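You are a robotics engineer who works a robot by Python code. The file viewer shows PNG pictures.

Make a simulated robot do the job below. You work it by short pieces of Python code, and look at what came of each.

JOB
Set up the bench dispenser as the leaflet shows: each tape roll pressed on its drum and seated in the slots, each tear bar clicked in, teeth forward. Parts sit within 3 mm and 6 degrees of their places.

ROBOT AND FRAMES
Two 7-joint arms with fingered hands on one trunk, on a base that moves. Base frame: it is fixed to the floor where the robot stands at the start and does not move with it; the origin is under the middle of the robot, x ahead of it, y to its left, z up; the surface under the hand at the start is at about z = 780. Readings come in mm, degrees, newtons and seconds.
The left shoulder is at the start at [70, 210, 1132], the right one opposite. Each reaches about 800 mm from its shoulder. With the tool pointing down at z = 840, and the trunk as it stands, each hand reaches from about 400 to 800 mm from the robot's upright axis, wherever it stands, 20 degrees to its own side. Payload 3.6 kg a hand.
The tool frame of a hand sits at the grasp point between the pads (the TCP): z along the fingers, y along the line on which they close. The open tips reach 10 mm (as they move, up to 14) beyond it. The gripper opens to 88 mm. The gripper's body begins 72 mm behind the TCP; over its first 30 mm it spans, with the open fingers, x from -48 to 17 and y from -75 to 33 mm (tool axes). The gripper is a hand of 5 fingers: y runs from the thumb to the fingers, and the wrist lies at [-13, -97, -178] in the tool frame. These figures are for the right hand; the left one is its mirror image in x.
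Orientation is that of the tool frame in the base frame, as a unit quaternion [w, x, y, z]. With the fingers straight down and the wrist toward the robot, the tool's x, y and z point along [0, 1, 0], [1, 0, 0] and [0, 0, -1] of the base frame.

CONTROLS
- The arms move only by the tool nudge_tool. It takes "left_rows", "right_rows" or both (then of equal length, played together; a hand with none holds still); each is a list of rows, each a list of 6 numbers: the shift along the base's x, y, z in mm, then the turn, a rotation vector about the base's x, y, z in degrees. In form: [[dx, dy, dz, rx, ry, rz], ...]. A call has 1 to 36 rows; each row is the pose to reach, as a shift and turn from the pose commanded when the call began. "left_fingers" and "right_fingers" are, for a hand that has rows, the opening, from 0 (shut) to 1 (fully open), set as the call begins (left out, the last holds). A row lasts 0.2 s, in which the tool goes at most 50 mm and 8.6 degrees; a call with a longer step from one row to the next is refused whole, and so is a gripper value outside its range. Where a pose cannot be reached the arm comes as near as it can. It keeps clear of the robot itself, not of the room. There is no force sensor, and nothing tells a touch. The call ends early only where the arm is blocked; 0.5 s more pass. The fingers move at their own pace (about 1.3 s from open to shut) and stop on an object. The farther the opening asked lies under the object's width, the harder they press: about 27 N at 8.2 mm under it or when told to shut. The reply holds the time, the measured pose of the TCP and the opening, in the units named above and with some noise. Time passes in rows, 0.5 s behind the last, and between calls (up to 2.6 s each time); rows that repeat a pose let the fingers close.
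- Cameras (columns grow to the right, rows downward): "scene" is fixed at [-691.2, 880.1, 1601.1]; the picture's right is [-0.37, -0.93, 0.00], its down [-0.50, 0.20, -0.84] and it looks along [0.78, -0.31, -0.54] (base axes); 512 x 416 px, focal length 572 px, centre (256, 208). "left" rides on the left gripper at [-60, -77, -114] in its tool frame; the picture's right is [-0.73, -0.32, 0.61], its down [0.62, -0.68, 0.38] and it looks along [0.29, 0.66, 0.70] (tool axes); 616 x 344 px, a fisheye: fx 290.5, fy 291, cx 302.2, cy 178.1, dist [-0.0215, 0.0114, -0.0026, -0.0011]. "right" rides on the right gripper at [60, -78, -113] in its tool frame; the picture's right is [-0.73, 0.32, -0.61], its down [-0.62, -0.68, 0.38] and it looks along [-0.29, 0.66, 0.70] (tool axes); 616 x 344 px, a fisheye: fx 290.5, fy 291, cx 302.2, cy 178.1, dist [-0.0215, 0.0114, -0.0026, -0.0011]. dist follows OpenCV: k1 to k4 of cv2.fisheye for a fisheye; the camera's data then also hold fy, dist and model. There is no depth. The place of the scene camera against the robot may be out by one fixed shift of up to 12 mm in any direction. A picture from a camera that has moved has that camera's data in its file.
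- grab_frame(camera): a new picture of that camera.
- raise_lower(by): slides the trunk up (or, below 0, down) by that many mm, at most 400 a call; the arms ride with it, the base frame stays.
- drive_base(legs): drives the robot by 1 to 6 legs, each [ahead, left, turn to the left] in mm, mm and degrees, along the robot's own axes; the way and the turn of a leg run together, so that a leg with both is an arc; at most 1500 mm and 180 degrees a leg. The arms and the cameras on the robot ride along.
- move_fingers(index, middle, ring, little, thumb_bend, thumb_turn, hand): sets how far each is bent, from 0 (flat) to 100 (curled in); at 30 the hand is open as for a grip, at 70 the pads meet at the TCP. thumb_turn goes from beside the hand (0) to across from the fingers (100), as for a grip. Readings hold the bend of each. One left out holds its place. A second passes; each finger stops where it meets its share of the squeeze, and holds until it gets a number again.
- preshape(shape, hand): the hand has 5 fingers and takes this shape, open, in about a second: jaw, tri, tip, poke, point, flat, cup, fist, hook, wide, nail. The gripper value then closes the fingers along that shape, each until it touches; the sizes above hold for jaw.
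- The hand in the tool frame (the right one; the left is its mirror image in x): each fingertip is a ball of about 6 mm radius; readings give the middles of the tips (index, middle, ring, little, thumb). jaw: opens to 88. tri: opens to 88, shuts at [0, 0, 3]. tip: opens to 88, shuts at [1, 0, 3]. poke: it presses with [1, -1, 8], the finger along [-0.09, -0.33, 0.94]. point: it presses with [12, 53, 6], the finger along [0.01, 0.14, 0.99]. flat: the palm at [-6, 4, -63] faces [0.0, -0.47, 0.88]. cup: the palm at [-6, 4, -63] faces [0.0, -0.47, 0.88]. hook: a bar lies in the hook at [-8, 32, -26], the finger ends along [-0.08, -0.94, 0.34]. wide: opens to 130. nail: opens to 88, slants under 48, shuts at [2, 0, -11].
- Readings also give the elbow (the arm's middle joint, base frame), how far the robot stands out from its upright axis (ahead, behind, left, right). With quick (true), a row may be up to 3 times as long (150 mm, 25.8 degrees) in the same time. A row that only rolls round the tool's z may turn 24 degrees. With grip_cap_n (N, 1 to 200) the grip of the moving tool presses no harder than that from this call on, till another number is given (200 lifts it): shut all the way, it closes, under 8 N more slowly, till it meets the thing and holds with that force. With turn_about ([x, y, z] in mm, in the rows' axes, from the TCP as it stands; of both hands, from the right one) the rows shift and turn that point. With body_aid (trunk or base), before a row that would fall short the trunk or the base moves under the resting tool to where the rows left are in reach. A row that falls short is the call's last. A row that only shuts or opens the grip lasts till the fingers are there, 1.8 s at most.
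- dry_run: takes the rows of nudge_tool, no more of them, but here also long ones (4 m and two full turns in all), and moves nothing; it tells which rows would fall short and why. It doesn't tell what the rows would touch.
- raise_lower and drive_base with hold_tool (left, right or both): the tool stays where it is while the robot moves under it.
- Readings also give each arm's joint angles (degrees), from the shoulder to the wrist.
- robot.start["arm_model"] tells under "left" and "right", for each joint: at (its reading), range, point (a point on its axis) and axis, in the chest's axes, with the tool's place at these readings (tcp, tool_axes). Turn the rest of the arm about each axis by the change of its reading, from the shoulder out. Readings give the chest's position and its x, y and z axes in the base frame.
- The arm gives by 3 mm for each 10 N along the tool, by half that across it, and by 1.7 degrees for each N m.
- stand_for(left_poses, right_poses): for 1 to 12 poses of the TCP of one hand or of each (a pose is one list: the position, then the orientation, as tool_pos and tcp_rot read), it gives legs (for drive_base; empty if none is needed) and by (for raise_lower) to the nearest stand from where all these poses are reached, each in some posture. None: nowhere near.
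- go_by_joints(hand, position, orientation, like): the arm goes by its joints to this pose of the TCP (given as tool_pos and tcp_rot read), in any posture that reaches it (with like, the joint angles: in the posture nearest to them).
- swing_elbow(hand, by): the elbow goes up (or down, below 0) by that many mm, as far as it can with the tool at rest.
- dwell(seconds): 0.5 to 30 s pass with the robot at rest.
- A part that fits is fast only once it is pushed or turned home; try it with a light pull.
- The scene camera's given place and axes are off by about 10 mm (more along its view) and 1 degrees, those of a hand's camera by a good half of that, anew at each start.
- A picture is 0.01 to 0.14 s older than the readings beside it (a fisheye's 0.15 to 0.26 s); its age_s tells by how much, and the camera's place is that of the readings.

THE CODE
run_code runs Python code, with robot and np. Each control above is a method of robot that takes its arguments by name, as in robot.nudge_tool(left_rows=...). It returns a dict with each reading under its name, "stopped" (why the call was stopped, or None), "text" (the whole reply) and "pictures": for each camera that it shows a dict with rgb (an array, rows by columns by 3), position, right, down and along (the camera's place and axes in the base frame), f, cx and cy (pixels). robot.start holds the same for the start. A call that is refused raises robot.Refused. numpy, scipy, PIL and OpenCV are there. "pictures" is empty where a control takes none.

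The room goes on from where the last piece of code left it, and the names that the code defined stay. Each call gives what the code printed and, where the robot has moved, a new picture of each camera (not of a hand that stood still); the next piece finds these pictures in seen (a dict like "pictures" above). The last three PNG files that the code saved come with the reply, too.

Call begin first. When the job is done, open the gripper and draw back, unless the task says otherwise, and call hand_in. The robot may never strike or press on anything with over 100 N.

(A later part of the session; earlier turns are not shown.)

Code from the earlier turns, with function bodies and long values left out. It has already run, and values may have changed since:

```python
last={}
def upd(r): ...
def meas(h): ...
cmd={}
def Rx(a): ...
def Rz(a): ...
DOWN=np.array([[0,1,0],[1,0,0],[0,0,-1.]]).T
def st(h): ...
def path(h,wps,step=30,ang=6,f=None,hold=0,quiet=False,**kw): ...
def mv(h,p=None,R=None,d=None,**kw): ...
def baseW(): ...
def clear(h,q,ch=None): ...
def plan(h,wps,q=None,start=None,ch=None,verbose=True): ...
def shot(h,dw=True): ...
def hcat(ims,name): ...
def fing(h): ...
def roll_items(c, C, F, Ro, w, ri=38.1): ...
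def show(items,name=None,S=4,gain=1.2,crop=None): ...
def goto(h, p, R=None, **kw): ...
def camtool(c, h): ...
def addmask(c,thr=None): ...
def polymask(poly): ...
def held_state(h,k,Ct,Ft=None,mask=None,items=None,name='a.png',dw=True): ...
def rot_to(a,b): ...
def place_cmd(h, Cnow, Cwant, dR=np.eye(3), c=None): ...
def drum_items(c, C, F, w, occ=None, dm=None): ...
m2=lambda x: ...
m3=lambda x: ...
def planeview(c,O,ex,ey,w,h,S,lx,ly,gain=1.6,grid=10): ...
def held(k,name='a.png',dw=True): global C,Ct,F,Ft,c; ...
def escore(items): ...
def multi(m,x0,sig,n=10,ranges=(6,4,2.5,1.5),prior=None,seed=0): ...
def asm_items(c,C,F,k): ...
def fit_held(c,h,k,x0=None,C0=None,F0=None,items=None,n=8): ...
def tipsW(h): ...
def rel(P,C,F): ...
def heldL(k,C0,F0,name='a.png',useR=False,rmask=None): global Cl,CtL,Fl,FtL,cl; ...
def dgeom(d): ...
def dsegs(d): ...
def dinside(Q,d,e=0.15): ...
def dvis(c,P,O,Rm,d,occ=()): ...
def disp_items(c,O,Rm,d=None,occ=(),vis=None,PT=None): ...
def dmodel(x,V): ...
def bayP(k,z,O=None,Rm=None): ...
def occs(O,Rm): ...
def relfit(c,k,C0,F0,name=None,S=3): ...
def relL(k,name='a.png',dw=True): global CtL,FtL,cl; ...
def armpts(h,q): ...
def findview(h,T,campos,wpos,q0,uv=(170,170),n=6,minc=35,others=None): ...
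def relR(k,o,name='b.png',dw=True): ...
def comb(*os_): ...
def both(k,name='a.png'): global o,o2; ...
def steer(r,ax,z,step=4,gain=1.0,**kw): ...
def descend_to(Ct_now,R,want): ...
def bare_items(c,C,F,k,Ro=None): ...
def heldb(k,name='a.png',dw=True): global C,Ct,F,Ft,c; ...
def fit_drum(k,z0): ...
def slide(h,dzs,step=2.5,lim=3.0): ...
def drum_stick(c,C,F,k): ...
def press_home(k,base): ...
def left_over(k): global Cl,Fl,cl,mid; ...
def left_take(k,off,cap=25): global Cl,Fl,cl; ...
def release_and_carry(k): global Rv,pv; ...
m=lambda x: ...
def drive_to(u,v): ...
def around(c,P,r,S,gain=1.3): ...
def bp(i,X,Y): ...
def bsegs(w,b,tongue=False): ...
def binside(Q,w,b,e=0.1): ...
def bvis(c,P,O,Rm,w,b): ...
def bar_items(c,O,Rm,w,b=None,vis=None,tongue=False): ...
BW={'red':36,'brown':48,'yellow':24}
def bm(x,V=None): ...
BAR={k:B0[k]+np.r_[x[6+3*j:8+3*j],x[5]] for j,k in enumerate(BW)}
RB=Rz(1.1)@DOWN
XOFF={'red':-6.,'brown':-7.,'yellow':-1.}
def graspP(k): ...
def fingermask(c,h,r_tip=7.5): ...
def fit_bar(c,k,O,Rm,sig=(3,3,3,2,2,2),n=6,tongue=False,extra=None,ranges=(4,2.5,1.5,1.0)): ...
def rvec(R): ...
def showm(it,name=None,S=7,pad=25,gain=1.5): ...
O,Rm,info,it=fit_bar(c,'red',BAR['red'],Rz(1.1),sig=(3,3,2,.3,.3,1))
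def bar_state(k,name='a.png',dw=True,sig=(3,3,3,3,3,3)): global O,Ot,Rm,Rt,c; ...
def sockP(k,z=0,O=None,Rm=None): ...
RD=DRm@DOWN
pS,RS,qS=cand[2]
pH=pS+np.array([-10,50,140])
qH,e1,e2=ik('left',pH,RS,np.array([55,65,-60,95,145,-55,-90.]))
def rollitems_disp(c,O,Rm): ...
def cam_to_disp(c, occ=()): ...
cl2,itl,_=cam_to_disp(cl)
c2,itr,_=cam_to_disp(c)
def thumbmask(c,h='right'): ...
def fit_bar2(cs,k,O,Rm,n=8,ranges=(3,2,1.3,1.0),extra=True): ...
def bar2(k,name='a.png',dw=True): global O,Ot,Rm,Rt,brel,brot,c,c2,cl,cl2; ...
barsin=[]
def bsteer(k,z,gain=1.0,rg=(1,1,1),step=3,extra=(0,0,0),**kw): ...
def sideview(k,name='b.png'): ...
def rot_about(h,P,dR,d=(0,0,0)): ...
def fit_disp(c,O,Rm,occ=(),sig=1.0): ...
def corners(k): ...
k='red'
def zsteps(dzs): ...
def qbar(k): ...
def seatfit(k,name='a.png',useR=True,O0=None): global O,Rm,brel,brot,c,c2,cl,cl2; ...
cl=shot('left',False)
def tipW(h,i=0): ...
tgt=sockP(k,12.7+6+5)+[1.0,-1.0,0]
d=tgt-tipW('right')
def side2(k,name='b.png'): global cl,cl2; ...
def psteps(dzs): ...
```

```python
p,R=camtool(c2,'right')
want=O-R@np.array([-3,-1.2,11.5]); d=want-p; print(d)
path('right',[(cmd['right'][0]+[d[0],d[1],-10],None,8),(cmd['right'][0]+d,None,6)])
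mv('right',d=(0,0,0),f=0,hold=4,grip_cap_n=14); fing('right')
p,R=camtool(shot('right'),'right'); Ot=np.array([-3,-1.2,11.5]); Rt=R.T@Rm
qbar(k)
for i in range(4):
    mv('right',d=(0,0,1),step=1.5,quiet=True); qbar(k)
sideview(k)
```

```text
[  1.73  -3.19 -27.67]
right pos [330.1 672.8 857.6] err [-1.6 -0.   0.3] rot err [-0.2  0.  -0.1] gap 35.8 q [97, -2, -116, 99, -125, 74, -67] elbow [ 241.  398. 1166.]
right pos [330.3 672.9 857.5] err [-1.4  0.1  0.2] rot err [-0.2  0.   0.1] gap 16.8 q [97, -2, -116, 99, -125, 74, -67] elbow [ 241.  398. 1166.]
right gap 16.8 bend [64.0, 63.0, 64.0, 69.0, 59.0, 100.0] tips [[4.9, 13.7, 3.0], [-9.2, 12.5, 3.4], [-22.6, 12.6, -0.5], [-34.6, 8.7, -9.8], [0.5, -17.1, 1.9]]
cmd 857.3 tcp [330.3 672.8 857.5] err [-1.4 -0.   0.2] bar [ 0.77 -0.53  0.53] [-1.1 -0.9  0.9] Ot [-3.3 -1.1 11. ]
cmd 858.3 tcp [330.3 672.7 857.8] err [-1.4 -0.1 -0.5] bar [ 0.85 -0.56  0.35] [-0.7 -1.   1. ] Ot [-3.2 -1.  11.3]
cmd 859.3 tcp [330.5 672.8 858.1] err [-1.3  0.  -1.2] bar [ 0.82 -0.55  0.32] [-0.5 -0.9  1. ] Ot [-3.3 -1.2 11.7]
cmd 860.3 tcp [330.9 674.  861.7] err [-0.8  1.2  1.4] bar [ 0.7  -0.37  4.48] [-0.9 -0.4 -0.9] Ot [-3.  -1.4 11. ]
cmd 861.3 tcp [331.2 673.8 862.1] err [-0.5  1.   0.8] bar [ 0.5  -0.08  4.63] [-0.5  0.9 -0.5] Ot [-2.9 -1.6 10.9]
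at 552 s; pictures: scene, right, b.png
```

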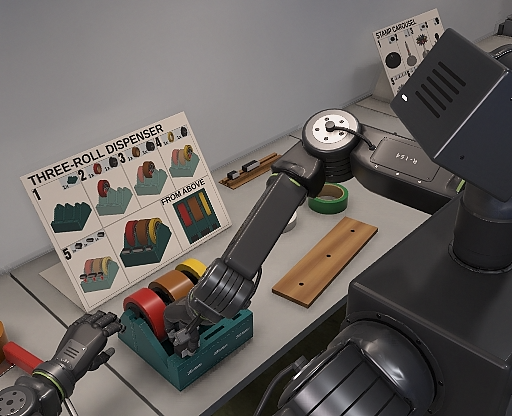

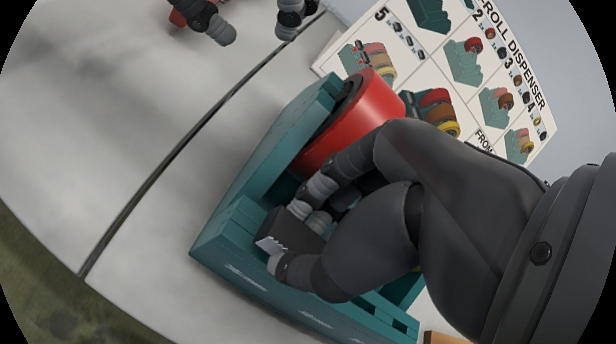

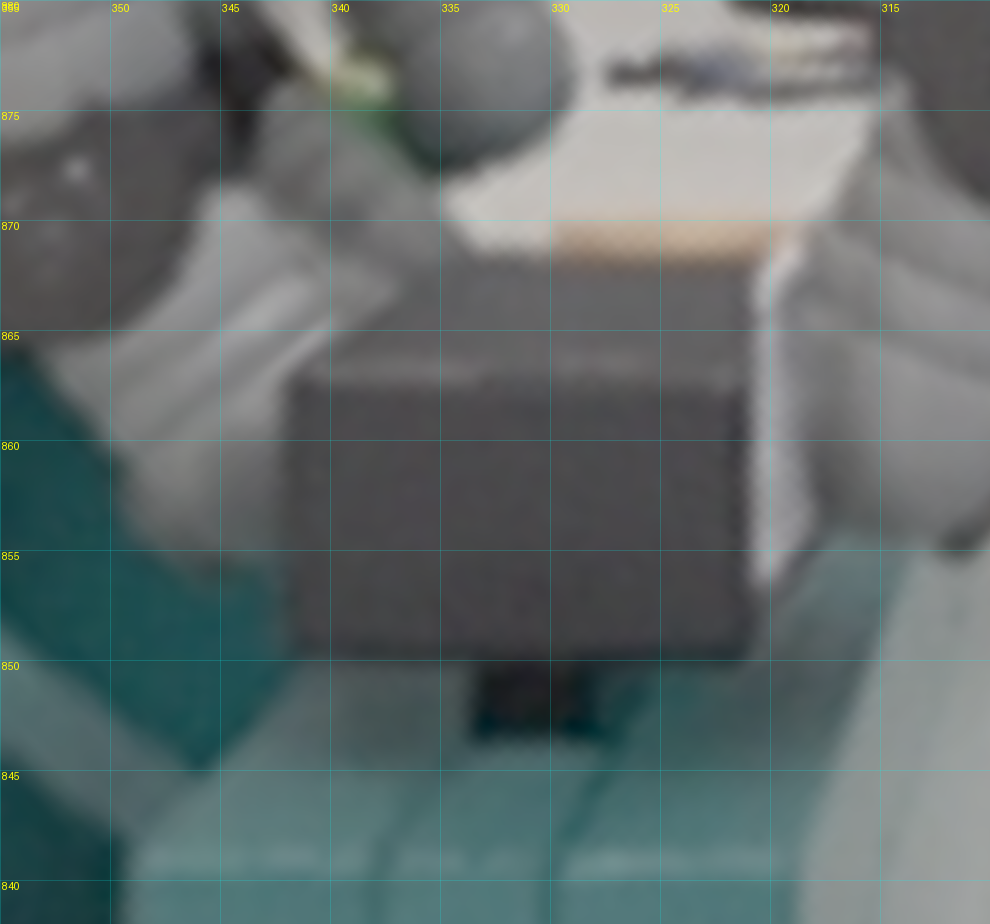

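```python
mv('right',d=(0,0,-3.0),step=1.5); qbar(k)
mv('right',d=(0,0,0),f=32/88,hold=3)
mv('right',d=(0,0,-0.8),step=1.5)
seatfit(k,None)
def lightpull(k,cap=2,up=5):
    global Ot,Rt
    mv('right',d=(0,0,0),f=0,hold=10,grip_cap_n=cap,quiet=True); fing('right')
    p,R=camtool(shot('right'),'right'); Ot=R.T@(O-p); Rt=R.T@Rm
    qbar(k)
    mv('right',d=(0,0,up/2),step=1,quiet=True); qbar(k)
    mv('right',d=(0,0,up/2),step=1,quiet=True); qbar(k); fing('right')
lightpull(k); sideview(k)
```

```text
right pos [332.4 674.2 859. ] err [0.7 1.4 0.7] rot err [-0.3 -0.  -0.1] gap 16.6 q [97, -2, -116, 99, -125, 74, -67] elbow [ 242.  397. 1166.]
cmd 858.3 tcp [332.3 674.3 858.9] err [0.6 1.5 0.6] bar [ 0.75 -0.73  1.71] [-0.5 -0.6 -0.8] Ot [-3.2 -1.1 11. ]
right pos [332.3 674.3 858.9] err [0.5 1.5 0.6] rot err [-0.3 -0.  -0.1] gap 31.2 q [97, -2, -116, 99, -125, 74, -67] elbow [ 242.  397. 1166.]
right pos [330.8 673.7 858.8] err [-0.9  0.8  1.3] rot err [-0.3 -0.  -0.1] gap 31.2 q [97, -2, -116, 99, -125, 74, -67] elbow [ 242.  397. 1167.]
   disp shift [-0.3  1.6 -0.8] [ 0.07 -0.03 -0.02] (133, 0.24)
   disp shift [ 0.5  0.4 -0.8] [-0.01  0.33  0.01] (134, 0.19)
bar rel socket [ 0.84 -0.38  0.2 ] rot [-0.19 -0.46  0.23] (66, 0.2, 238)
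right gap 19.0 bend [62.0, 62.0, 63.0, 68.0, 59.0, 100.0] tips [[5.3, 15.0, 3.0], [-10.0, 14.8, 4.3], [-23.2, 13.5, 0.8], [-35.5, 10.0, -10.8], [1.4, -18.3, 2.5]]
cmd 857.5 tcp [331.1 673.8 858.7] err [-0.6  0.9  1.2] bar [ 0.78 -0.39  0.35] [ 0.1 -1.8 -0.4] Ot [-3.8 -0.8 11.6]
cmd 860.0 tcp [331.8 674.9 861. ] err [0.1 2.  1. ] bar [ 0.65 -0.44  2.8 ] [-0.  -1.5 -0.4] Ot [-3.9 -1.1 11.9]
cmd 862.5 tcp [330.3 673.9 863.2] err [-1.4  1.1  0.7] bar [ 0.04 -0.92  5.1 ] [-0.2 -2.2 -0.3] Ot [-3.9 -1.3 11.8]
right gap 17.9 bend [63.0, 63.0, 64.0, 68.0, 60.0, 100.0] tips [[5.2, 13.6, 2.7], [-10.0, 14.8, 4.3], [-23.9, 12.8, -0.7], [-35.5, 10.0, -10.8], [-0.3, -19.3, 2.8]]
at 563 s; pictures: scene, b.png
```

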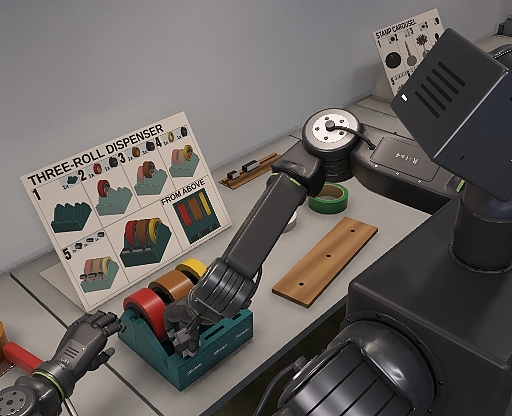

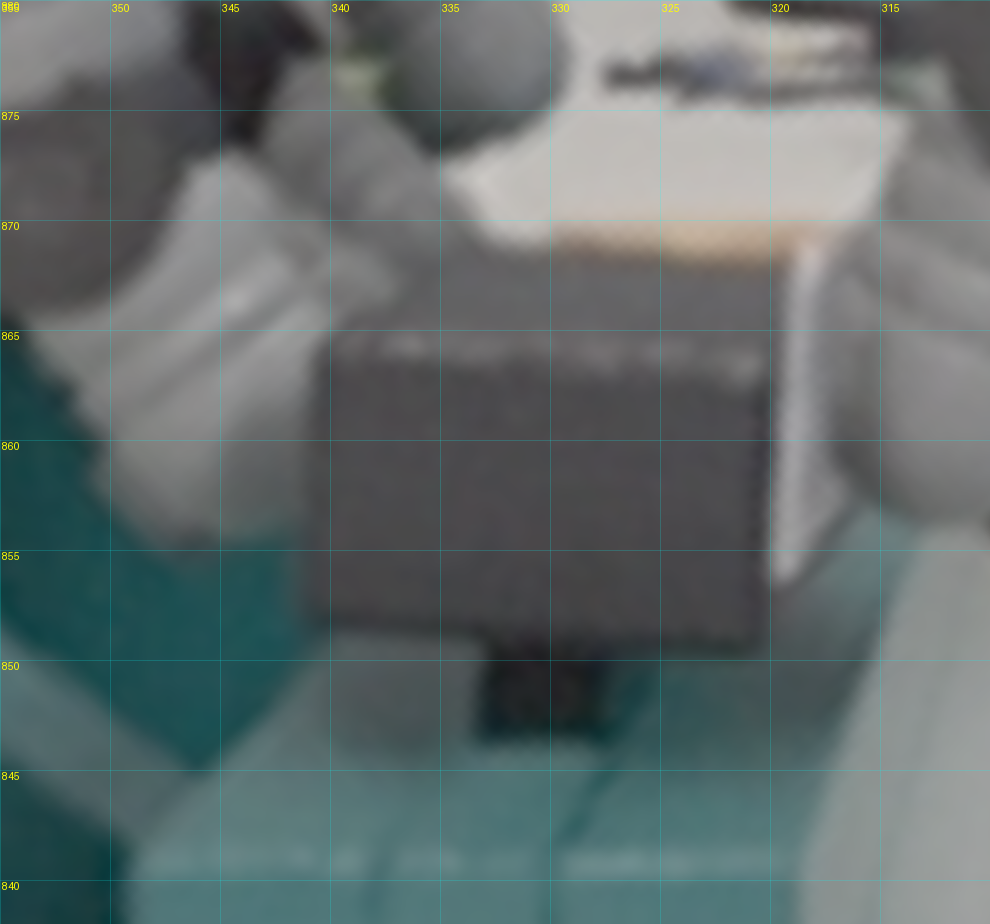

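```python
mv('right',d=(0,0,-4.0),step=1.5); qbar(k)
mv('right',d=(0,0,0),f=34/88,hold=3,grip_cap_n=27)
def pokepress(k,depth=12.0,dv=0.0):
    S=sockP(k)
    path('right',[(cmd['right'][0]+[0,0,25],None,6),((S[0]-8,S[1],920),RD,12)])
    upd(robot.preshape(shape='poke',hand='right')); upd(robot.dwell(seconds=0.5)); fing('right')
    goto('right',(S[0]-1.0,S[1]-3.0+dv,S[2]+29),step=10)
    print('tip',tipW('right'),S)
    goto('right',(S[0]-1.0,S[1]-3.0+dv,S[2]+24),step=2.5)
    z0=cmd['right'][0][2]
    psteps([-3,-3,-3,-2]); 
    e=meas('right')[0][2]-cmd['right'][0][2]
    if e<depth-0.7: psteps([-min(3,depth-e)])
pokepress(k); side2(k)
```

```text
right pos [330.6 673.6 859.9] err [-1.1  0.8  1.4] rot err [-0.3 -0.  -0. ] gap 17.9 q [97, -2, -116, 99, -125, 74, -67] elbow [ 240.  399. 1167.]
cmd 858.5 tcp [330.7 673.7 859.8] err [-1.1  0.9  1.3] bar [ 0.45 -0.8   1.86] [-1.  -2.6 -0.2] Ot [-4.2 -1.2 11.8]
right pos [330.7 673.7 859.8] err [-1.1  0.9  1.3] rot err [-0.3 -0.  -0. ] gap 31.7 q [97, -2, -116, 99, -125, 74, -67] elbow [ 241.  401. 1168.]
right pos [320.3 670.1 919.7] err [-2.   1.  -0.3] rot err [-0.1 -0.1 -0. ] gap 31.7 q [109, -1, -115, 104, -115, 73, -66] elbow [ 229.  396. 1230.]
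right gap 0.0 bend [71.0, 93.0, 95.0, 96.0, 100.0, 100.0] tips [[2.5, 0.4, 2.4], [-8.6, -3.5, -38.8], [-20.8, -4.9, -46.1], [-30.9, -6.9, -51.4], [5.1, -2.0, -34.2]]
right pos [331.2 665.9 875.9] err [-0.1  0.9  0.2] rot err [-0.3 -0.  -0. ] gap 0.0 q [102, -2, -118, 102, -121, 72, -65] elbow [ 236.  398. 1198.]
tip [330.99 667.31 872.59] [330.3  669.12 846.49]
right pos [328.3 666.  872. ] err [-1.1  0.8  1.7] rot err [-0.3 -0.   0. ] gap 0.0 q [101, -1, -117, 102, -123, 73, -65] elbow [ 236.  396. 1188.]
867.3 [328.7 666.7 870.1] [-0.7  1.5  2.8] tip [1.4, -0.2, 3.3] [328.5 668.1 866.8] 71.0
864.3 [329.8 666.5 868.4] [0.4 1.2 4.1] tip [2.0, 0.4, 2.1] [330.2 668.5 866.3] 71.0
861.3 [329.5 665.7 869.1] [0.2 0.4 7.8] tip [2.3, -0.8, 1.8] [328.8 668.  867.3] 72.0
859.3 [331.4 666.4 868.7] [2.  1.1 9.4] tip [2.1, -2.4, 2.0] [329.  668.5 866.7] 72.0
856.7 [331.9 666.3 868.2] [ 2.5  1.  11.5] tip [2.4, -2.6, 0.8] [329.3 668.7 867.4] 72.0
   disp shift [-0.2  1.3 -0.2] [ 0.2  -0.03 -0.06] (148, 0.25)
at 578 s; pictures: scene, right, b.png
```

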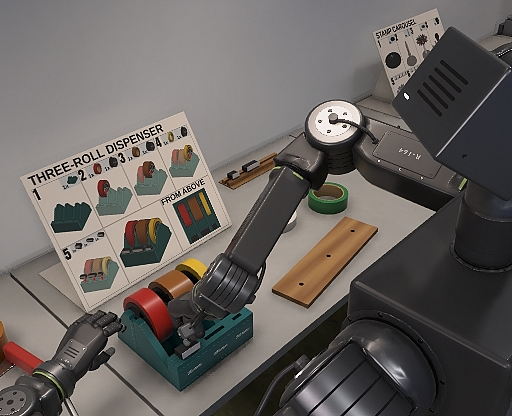

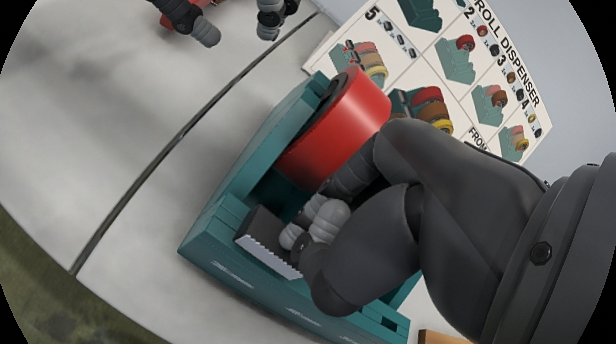

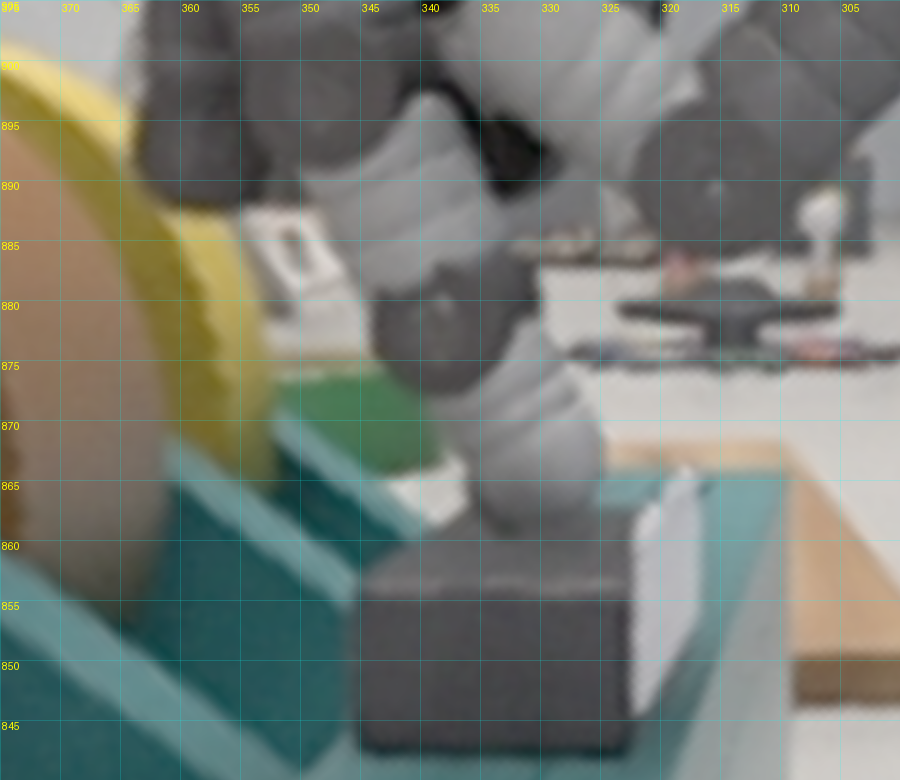

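```python
def regrasp(k,xoff=-3):
    S=sockP(k)
    path('right',[(cmd['right'][0]+[0,0,16],None,4),((S[0]-10,S[1]+3,925),None,12)])
    upd(robot.preshape(shape='jaw',hand='right'))
    mv('right',d=(0,0,0),f=34/88,hold=2,quiet=True)
    mv('right',(S[0]+1,S[1]-xoff,885),RD,step=10)
    seatfit(k)
    p,R=camtool(c2,'right')
    want=O-R@np.array([xoff,-1.0,11.7]); d=want-p; print(d)
    path('right',[(cmd['right'][0]+[d[0],d[1],-10],None,8),(cmd['right'][0]+d,None,6)])
regrasp(k); lightpull(k); sideview(k)
```

```text
right pos [319.8 673.4 926.9] err [-0.5  1.3  1.9] rot err [-0.2  0.  -0.1] gap 0.0 q [109, -1, -114, 104, -114, 74, -66] elbow [ 230.  398. 1233.]
right pos [331.3 673.  886.5] err [0.  0.9 1.5] rot err [-0.3 -0.  -0.1] gap 33.8 q [102, -2, -115, 101, -121, 73, -67] elbow [ 237.  398. 1192.]
   disp shift [-0.4  2.2 -0.7] [ 0.13 -0.   -0.05] (148, 0.23)
   disp shift [ 0.5  1.7 -0.9] [ 0.04  0.32 -0.04] (154, 0.19)
bar rel socket [ 0.34 -0.52 -0.2 ] rot [ 1.45  0.09 -1.25] (85, 0.24, 299)
[  0.23   0.33 -28.  ]
right pos [331.1 674.1 859. ] err [-0.4  1.6  2. ] rot err [-0.3 -0.  -0.1] gap 33.8 q [97, -2, -116, 99, -125, 74, -67] elbow [ 242.  395. 1167.]
right gap 16.4 bend [62.0, 62.0, 64.0, 69.0, 60.0, 100.0] tips [[4.7, 12.7, 4.3], [-9.1, 13.4, 2.7], [-22.6, 12.2, 0.4], [-36.1, 9.4, -10.0], [-0.1, -19.0, 3.7]]
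cmd 857.0 tcp [332.3 671.9 858.1] err [ 0.7 -0.5  1.1] bar [ 0.62 -0.67  0.54] [ 0.1  0.2 -0.9] Ot [-3.2 -1.5 10.8]
cmd 859.5 tcp [331.5 673.5 859.4] err [-0.   1.  -0.1] bar [ 0.8  -0.55  0.28] [-0.2 -0.7 -0.5] Ot [-2.8 -1.3 12.2]
cmd 862.0 tcp [332.4 671.6 862.6] err [ 0.8 -0.8  0.6] bar [ 0.81 -0.5   0.24] [-0.  -0.5 -0.4] Ot [-2.5 -1.2 15.3]
right gap 16.2 bend [62.0, 62.0, 63.0, 69.0, 60.0, 100.0] tips [[4.7, 13.9, 3.4], [-9.1, 13.4, 2.7], [-22.6, 12.2, 0.4], [-36.1, 9.4, -10.0], [-0.1, -19.0, 3.7]]
at 594 s; pictures: scene, right, a.png, b.png
```

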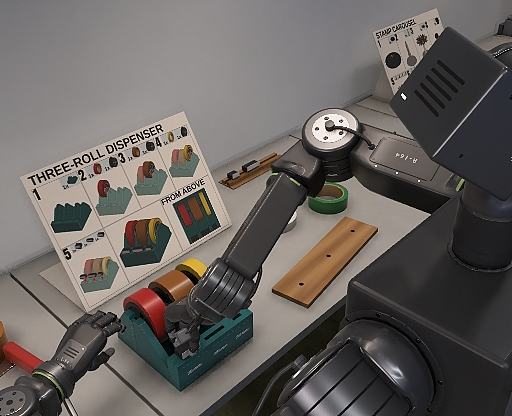

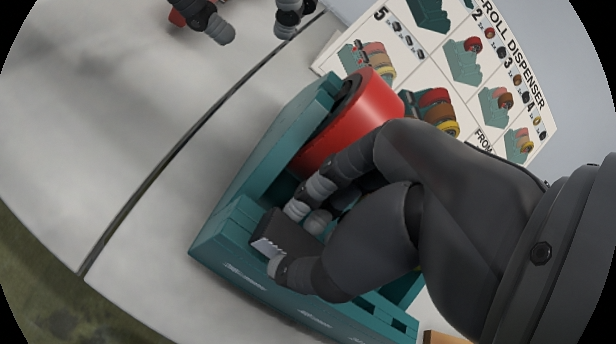

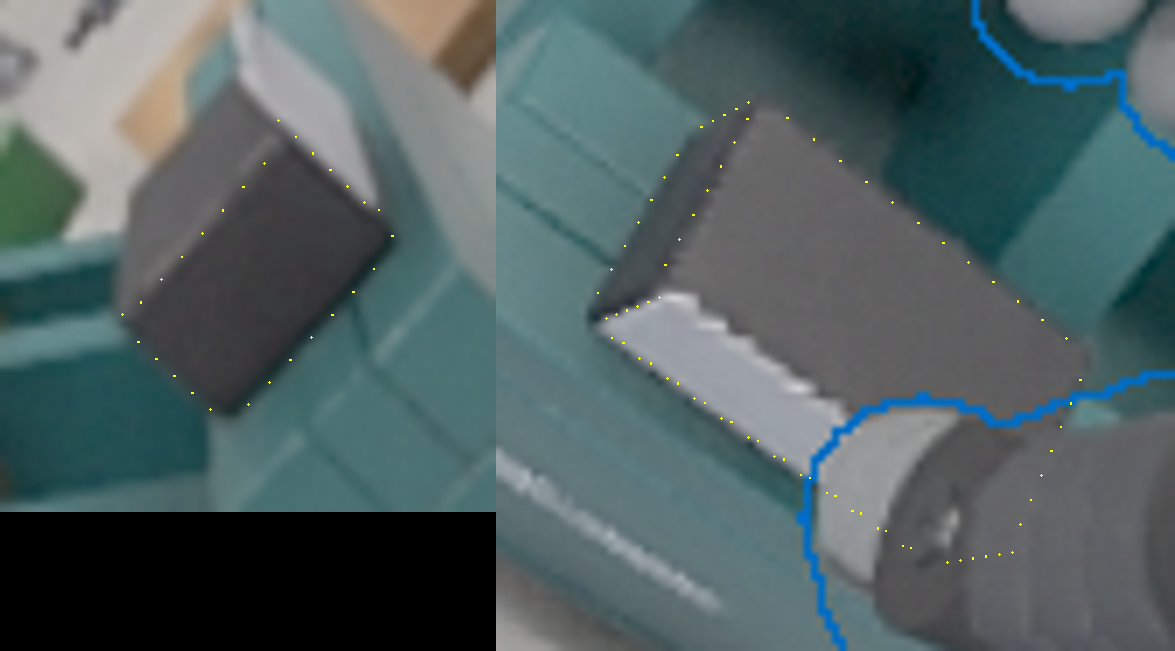

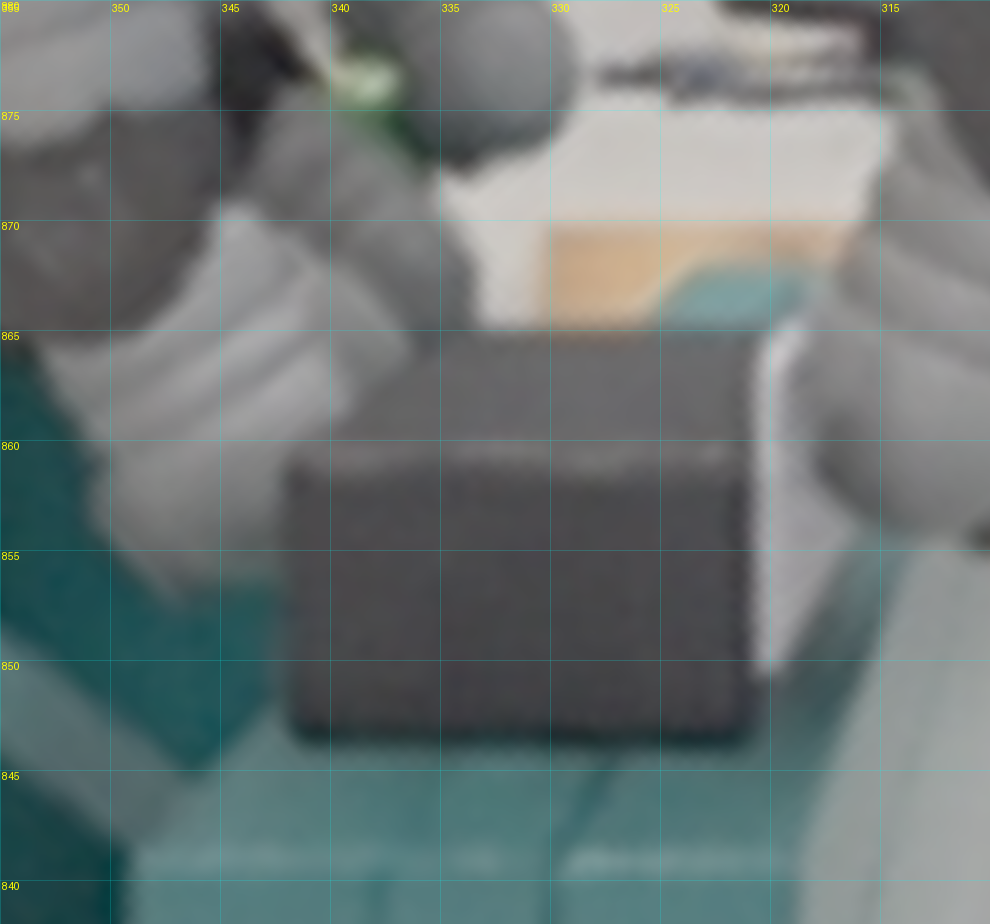

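```python
mv('right',d=(0,0,0),f=34/88,hold=3,grip_cap_n=27)
path('right',[(cmd['right'][0]+[0,0,25],None,6),((325,660,950),RD,15)])
seatfit(k); barsin.append('red')
print(pS,pH,qH,RB, baseW())
plan('left',[(pH,RS)])
```

```text
right pos [331.5 672.2 861.2] err [-0.  -0.3 -0.8] rot err [-0.2  0.  -0.1] gap 32.9 q [97, -2, -115, 100, -125, 74, -67] elbow [ 241.  398. 1171.]
right pos [325.2 661.4 950.5] err [0.2 1.4 0.5] rot err [ 0.   0.  -0.1] gap 32.9 q [115, 0, -115, 106, -110, 70, -68] elbow [ 220.  390. 1264.]
   disp shift [-0.5  2.2 -0.8] [ 0.18 -0.01 -0.04] (142, 0.24)
   disp shift [-1.5  1.  -0.3] [0.01 0.45 0.02] (171, 0.21)
bar rel socket [ 0.1  -0.32 -0.34] rot [ 1.9   0.66 -1.41] (108, 0.23, 409)
[400.8  763.32 893.96] [ 390.8   813.32 1033.96] [ 29.01  54.18 -15.02  89.91 138.75 -64.17 -81.48] [[-0.02  1.    0.  ]
 [ 1.    0.02  0.  ]
 [ 0.    0.   -1.  ]] (array([-133.02,  571.41]), -0.3000000000000007)
[ 391.  813. 1034.] q [ 28.  52. -11.  91. 135. -66. -78.] err 0.0 {'otherL': 37}
at 598 s; pictures: scene, right, a.png
```

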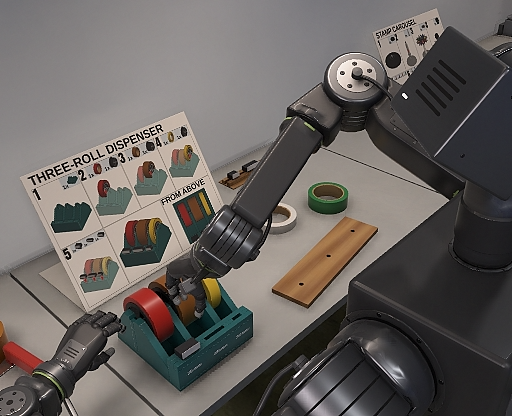

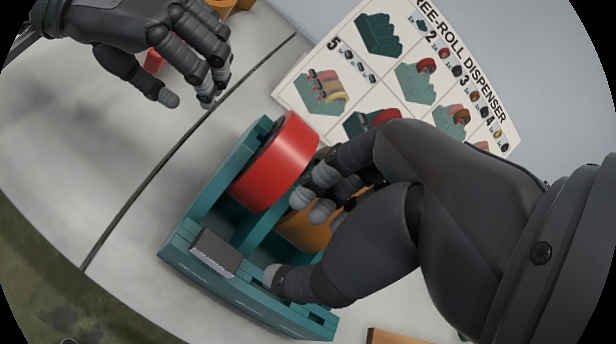

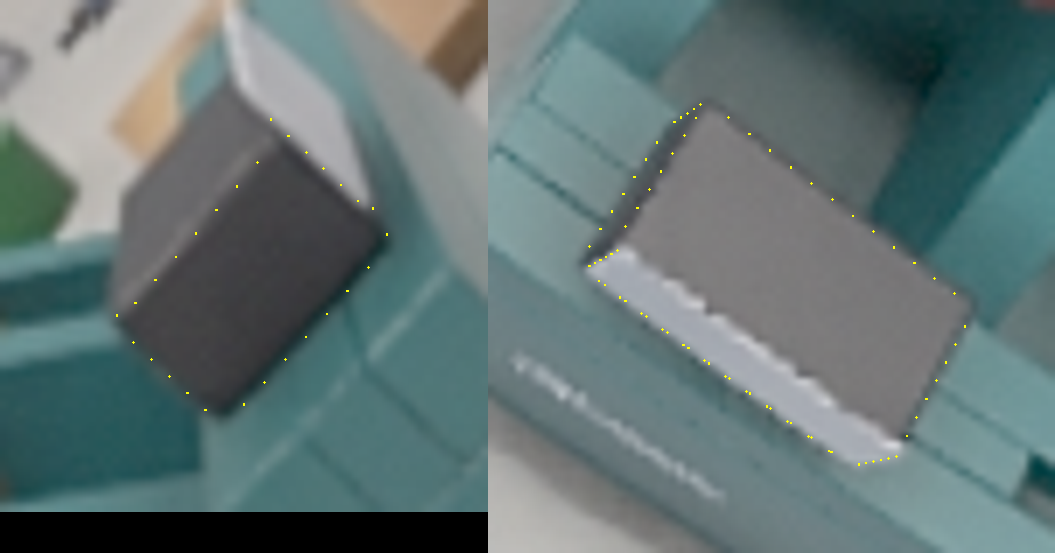

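```python
mv('left',pH,RS,step=30)
plan('right',[((335,560,990),RD)])
mv('right',(335,560,990),RD,step=30)
drive_to(60,260)
k='brown'
plan('right',[((620,180,970),RB),((700,BAR[k][1]+7,910),RB),(graspP(k)+[0,0,30],RB),(graspP(k),RB)])
```

```text
left pos [ 389.7  813.7 1033.2] err [-1.1  0.3 -0.8] rot err [-0.2  0.   0. ] gap 27.3 q [31, 59, -20, 92, 144, -61, -84] elbow [  49. 1039. 1012.]
[335. 560. 990.] q [ 127.   17. -122.  119. -107.   62.  -73.] err 0.0 {'disp2': 49}
right pos [335.1 560.  991.2] err [ 0.1 -0.   1.2] rot err [ 0.   0.  -0.1] gap 32.9 q [122, 20, -117, 119, -110, 68, -75] elbow [ 194.  284. 1293.]
base (array([ 60.2 , 261.59]), 0.5)
left pos [ 583.1  503.5 1035.7] err [0. 0. 0.] rot err [0. 0. 0.] gap 27.3 q [31, 59, -20, 92, 144, -61, -84] elbow [ 243.  727. 1016.]
right pos [528.7 252.  991. ] err [0. 0. 0.] rot err [0. 0. 0.] gap 32.9 q [122, 19, -117, 119, -110, 68, -75] elbow [ 389.  -27. 1288.]
[620. 180. 970.] q [ 113.   30. -118.  106. -114.   61.  -96.] err 0.0 {}
[700.  69. 910.] q [  95.   41. -107.   87. -118.   53. -121.] err 0.0 {}
[767.  69. 838.] q [  83.   27. -104.   57. -112.   42. -136.] err 0.0 {'table': 48, 'wall': 14, 'bars': 10}
[767.  69. 808.] q [  80.   25. -104.   53. -113.   39. -136.] err 0.0 {'table': 18, 'wall': 14, 'bars': 0}
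at 604 s; pictures: scene, right, left
```

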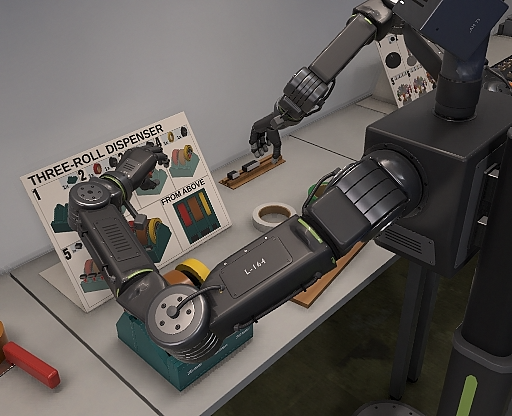

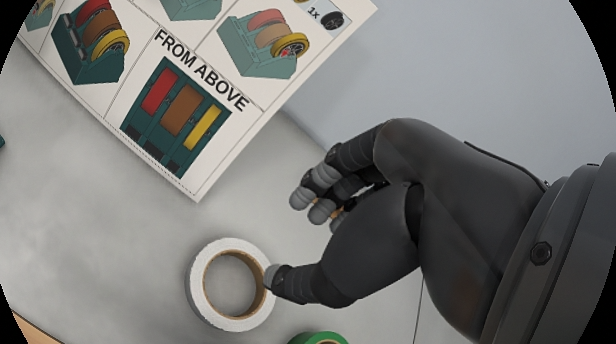

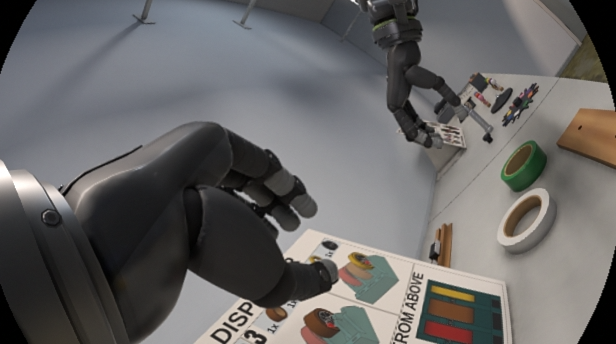

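```python
print({a:int(b) for a,b in clear('left',np.array(last['left_joint angles']),None).items() if b<150})
mv('left',d=(-20,0,50),step=25)
print({a:int(b) for a,b in clear('left',np.array(last['left_joint angles']),None).items() if b<150})
path('right',[((620,180,970),RB),((700,BAR[k][1]+7,910),RB)],f=38/88)
goto('right',graspP(k)+[0,0,30],RB,step=20)
c=shot('right'); c['mask']=fingermask(c,'right'); O,Rm,info,it=fit_bar(c,k,BAR[k],Rz(1.1),sig=(3,3,2,.3,.3,1)); p,R=camtool(c,'right')
print(O,rvec(Rm),info,R.T@(O-p)); hcat([showm(it,S=7,pad=25,gain=1.5)],'a.png'); st('left')
```

```text
{'disp': 117, 'otherL': 125, 'disp2': 72, 'leaflet': 111}
left pos [ 561.7  505.3 1084.2] err [-1.4  1.7 -1.5] rot err [-0.1 -0.1  0. ] gap 27.3 q [30, 62, -15, 98, 144, -60, -76] elbow [ 229.  739. 1030.]
{'disp': 138, 'disp2': 103}
right pos [700.6  70.3 910. ] err [0.6 0.9 0. ] rot err [ 0.1  0.1 -0.1] gap 36.3 q [106, 37, -125, 87, -111, 43, -116] elbow [ 385. -109. 1201.]
right pos [767.7  68.5 838.3] err [ 1.3 -0.1 -0.2] rot err [ 0.1  0.1 -0.1] gap 36.3 q [91, 25, -122, 58, -101, 34, -132] elbow [ 419.  -52. 1136.]
[766.81  62.57 798.11] [ 0.12 -0.01  0.61] (56, 0.18, 205) [-4.85 -1.06 39.33]
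left pos [ 561.9  505.  1084.2] err [-1.2  1.5 -1.5] rot err [-0.2 -0.1 -0. ] gap 27.3 q [30, 62, -14, 98, 144, -60, -76] elbow [ 231.  740. 1029.]
at 610 s; pictures: scene, right, left, a.png
```

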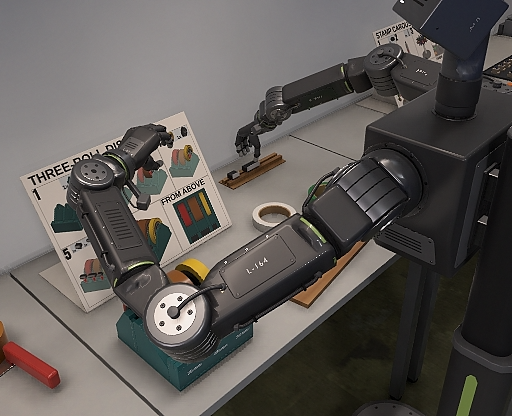

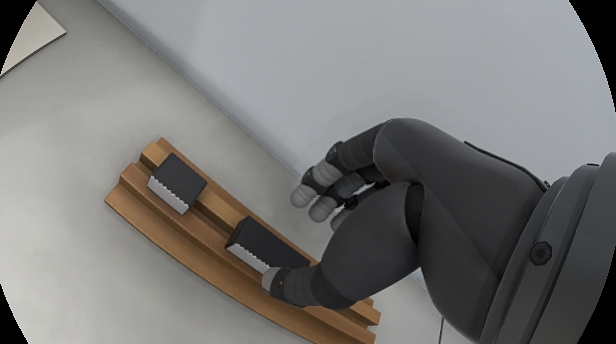

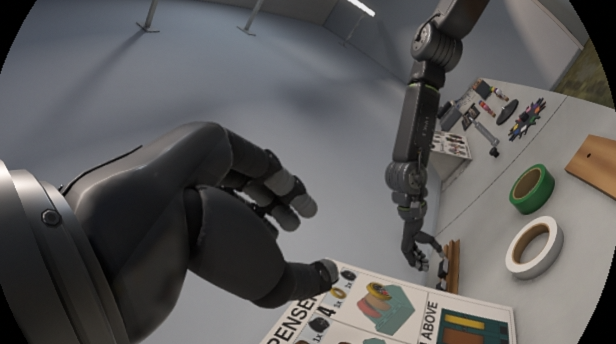

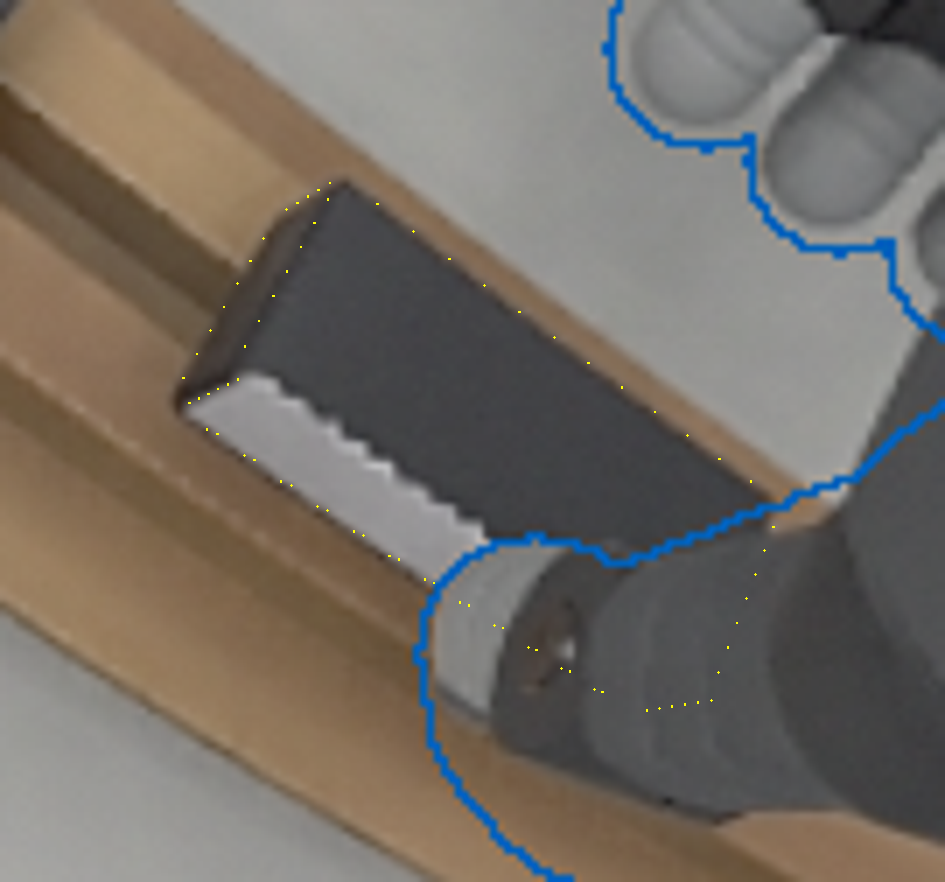

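```python
ray=(O-c['position']); O1=O+ray*(797.0-O[2])/ray[2]; print(O1)
descend_to(R.T@(O1-p),R,(XOFF[k],0.0,11.7))
c=shot('right'); c['mask']=fingermask(c,'right'); O,Rm,info,it=fit_bar(c,k,O1,Rz(1.1),sig=(3,3,1,.3,.3,1)); p,R=camtool(c,'right')
print(O,rvec(Rm),info,R.T@(O-p)); hcat([showm(it,S=7,pad=25,gain=1.5)],'a.png'); fing('right')
```

```text
[767.36  62.12 797.  ]
right pos [766.5  70.1 809.4] err [ 0.6 -0.2 -0.4] rot err [ 0.1  0.1 -0.1] gap 36.3 q [87, 23, -122, 54, -102, 32, -131] elbow [ 423.  -46. 1120.]
[767.49  62.58 798.73] [ 0.65 -0.04  0.69] (52, 0.24, 183) [-7.17  0.05 11.95]
right gap 36.3 bend [53.0, 53.0, 53.0, 53.0, 54.0, 100.0] tips [[6.3, 25.1, 2.8], [-8.6, 24.5, 2.7], [-23.7, 25.1, 0.5], [-36.4, 26.9, -10.4], [0.0, -26.3, 2.9]]
at 612 s; pictures: scene, right, a.png
```

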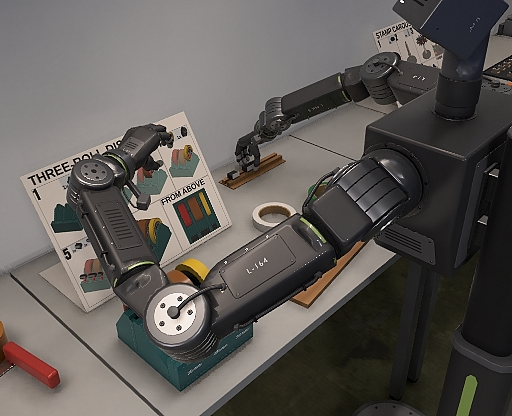

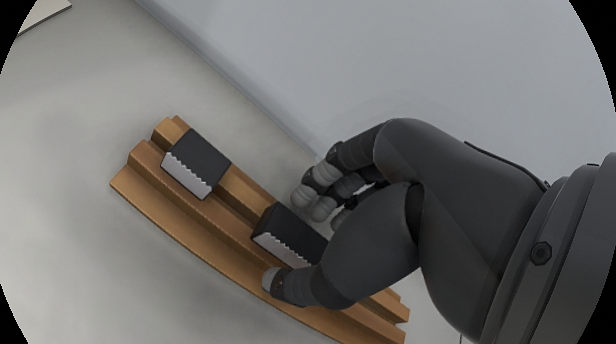

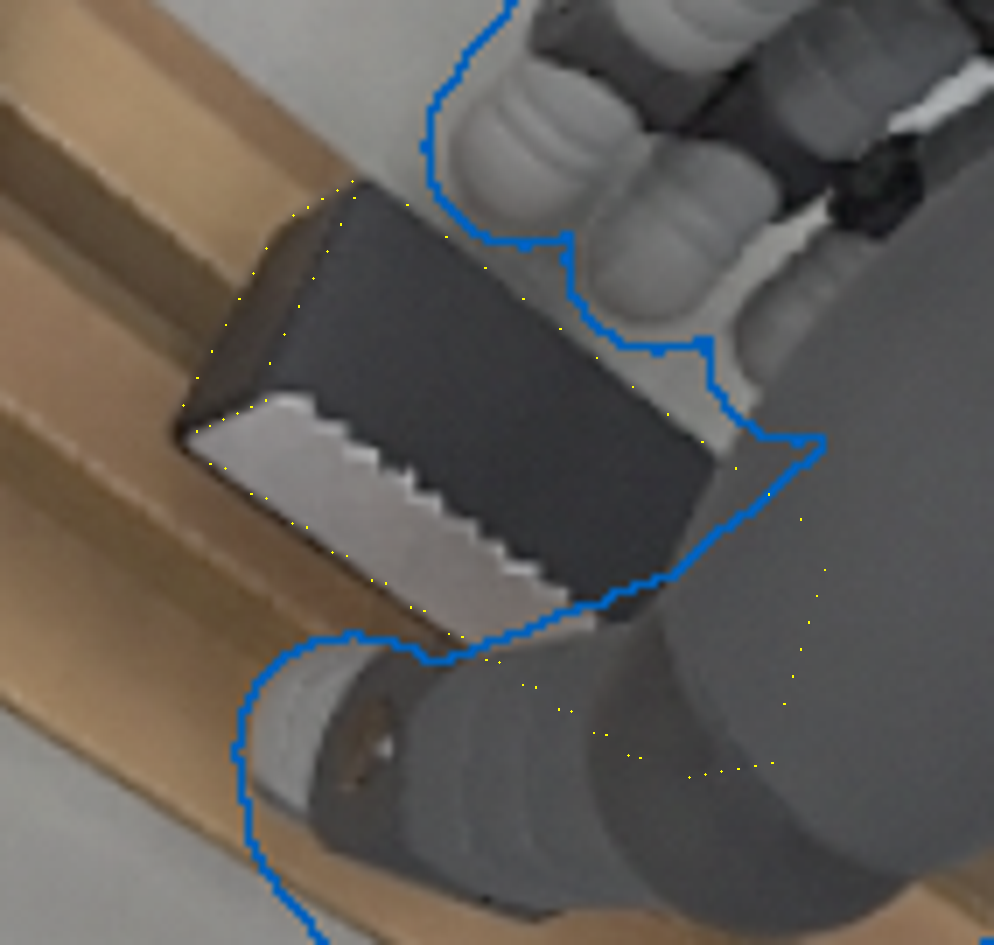

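```python
mv('right',d=(0,0,-0.5),f=0,hold=5,grip_cap_n=20); fing('right')
path('right',[(cmd['right'][0]+[0,0,18],None,3),(cmd['right'][0]+[0,0,38],None,10)]); fing('right')
c=shot('right'); c['mask']=thumbmask(c); p,R=camtool(c,'right')
O,Rm,info,it=fit_bar(c,k,p+R@np.array([-7,-1,11.5]),R@DOWN.T,sig=(3,3,2,3,3,4))
Ot=R.T@(O-p); Rt=R.T@Rm; print(Ot,rvec(DOWN@Rt),info); hcat([showm(it,S=7,pad=25,gain=1.5)],'a.png')
```

```text
right pos [767.5  71.4 808.9] err [ 1.6  1.1 -0.4] rot err [ 0.2 -0.  -0.1] gap 16.6 q [87, 23, -122, 54, -102, 32, -131] elbow [ 425.  -44. 1114.]
right gap 16.6 bend [62.0, 62.0, 64.0, 66.0, 62.0, 100.0] tips [[4.3, 14.7, 3.1], [-9.1, 15.3, 2.2], [-23.4, 13.0, 0.3], [-36.5, 12.4, -10.1], [0.6, -14.2, 2.4]]
right pos [766.4  70.5 847.3] err [0.5 0.3 0. ] rot err [ 0.2 -0.  -0.1] gap 16.4 q [92, 25, -121, 59, -102, 35, -131] elbow [ 419.  -54. 1140.]
right gap 16.4 bend [62.0, 62.0, 64.0, 66.0, 62.0, 100.0] tips [[4.3, 14.7, 3.1], [-9.2, 15.0, 2.5], [-23.9, 12.7, -0.2], [-36.5, 12.4, -10.1], [0.2, -13.7, 2.2]]
[-7.74  0.45 11.22] [-0.88 -2.04 -5.7 ] (43, 0.22, 173)
at 616 s; pictures: scene, right, a.png
```

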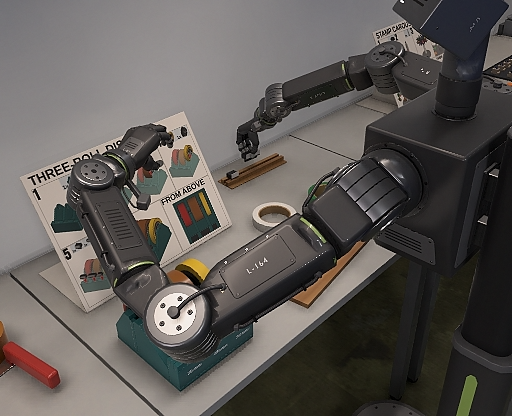

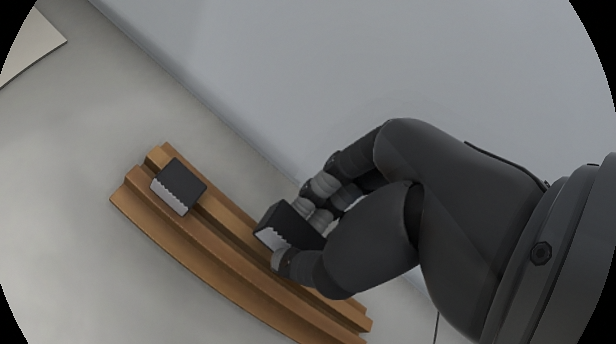

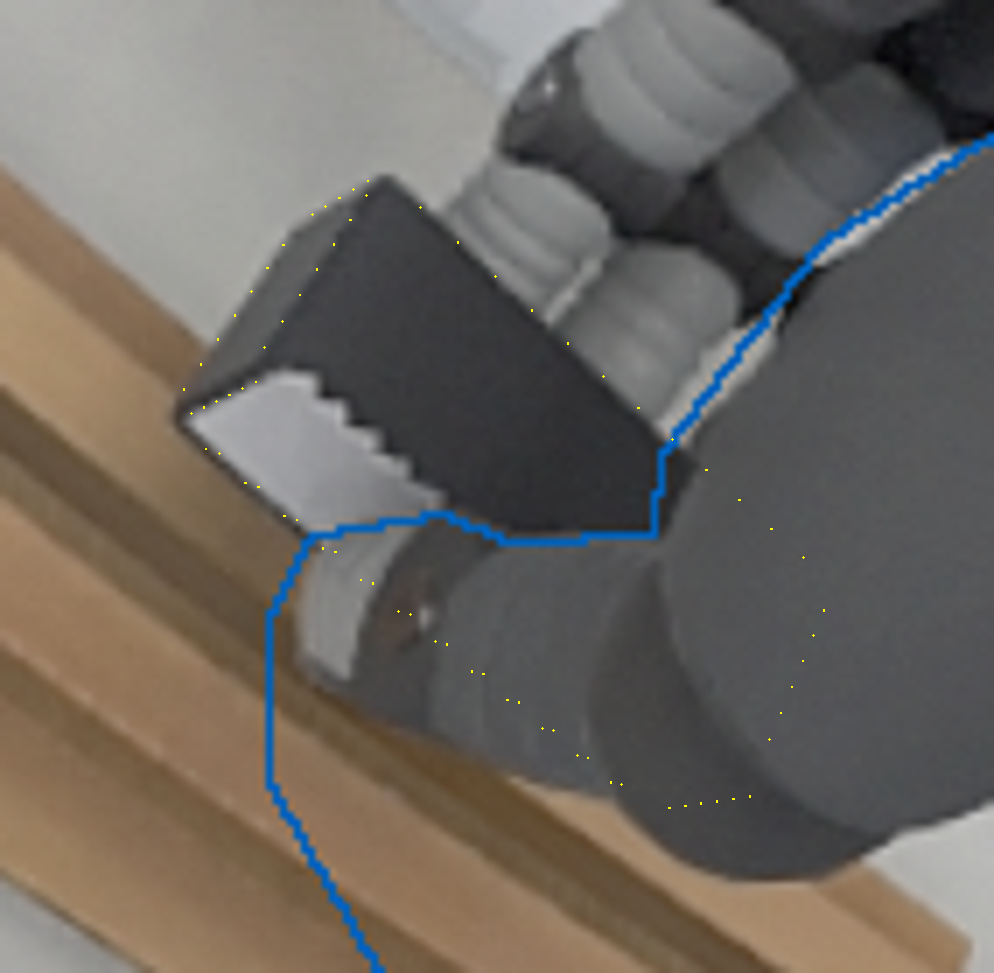

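```python
path('right',[((740,60,920),RB),((620,170,975),RB),((530,240,990),RD)],step=25)
drive_to(-134,575); fing('right')
```

```text
right pos [531.6 239.  990. ] err [ 1.6 -1.   0. ] rot err [ 0.3 -0.1  0.1] gap 15.8 q [120, 23, -116, 120, -111, 70, -76] elbow [ 390.  -39. 1278.]
base (array([-127.04,  576.82]), -0.3000000000000007)
left pos [ 374.9  812.1 1084.6] err [0. 0. 0.] rot err [0. 0. 0.] gap 27.3 q [31, 62, -15, 98, 144, -59, -76] elbow [  44. 1050. 1029.]
right pos [339.9 548.3 988.4] err [0. 0. 0.] rot err [0. 0. 0.] gap 15.8 q [120, 23, -116, 120, -111, 70, -76] elbow [ 197.  271. 1280.]
right gap 15.8 bend [61.0, 62.0, 64.0, 66.0, 62.0, 100.0] tips [[4.3, 15.5, 3.3], [-9.3, 15.6, 4.1], [-23.8, 13.8, -1.2], [-36.5, 12.4, -10.1], [0.6, -14.1, 2.3]]
at 623 s; pictures: scene, right, left
```

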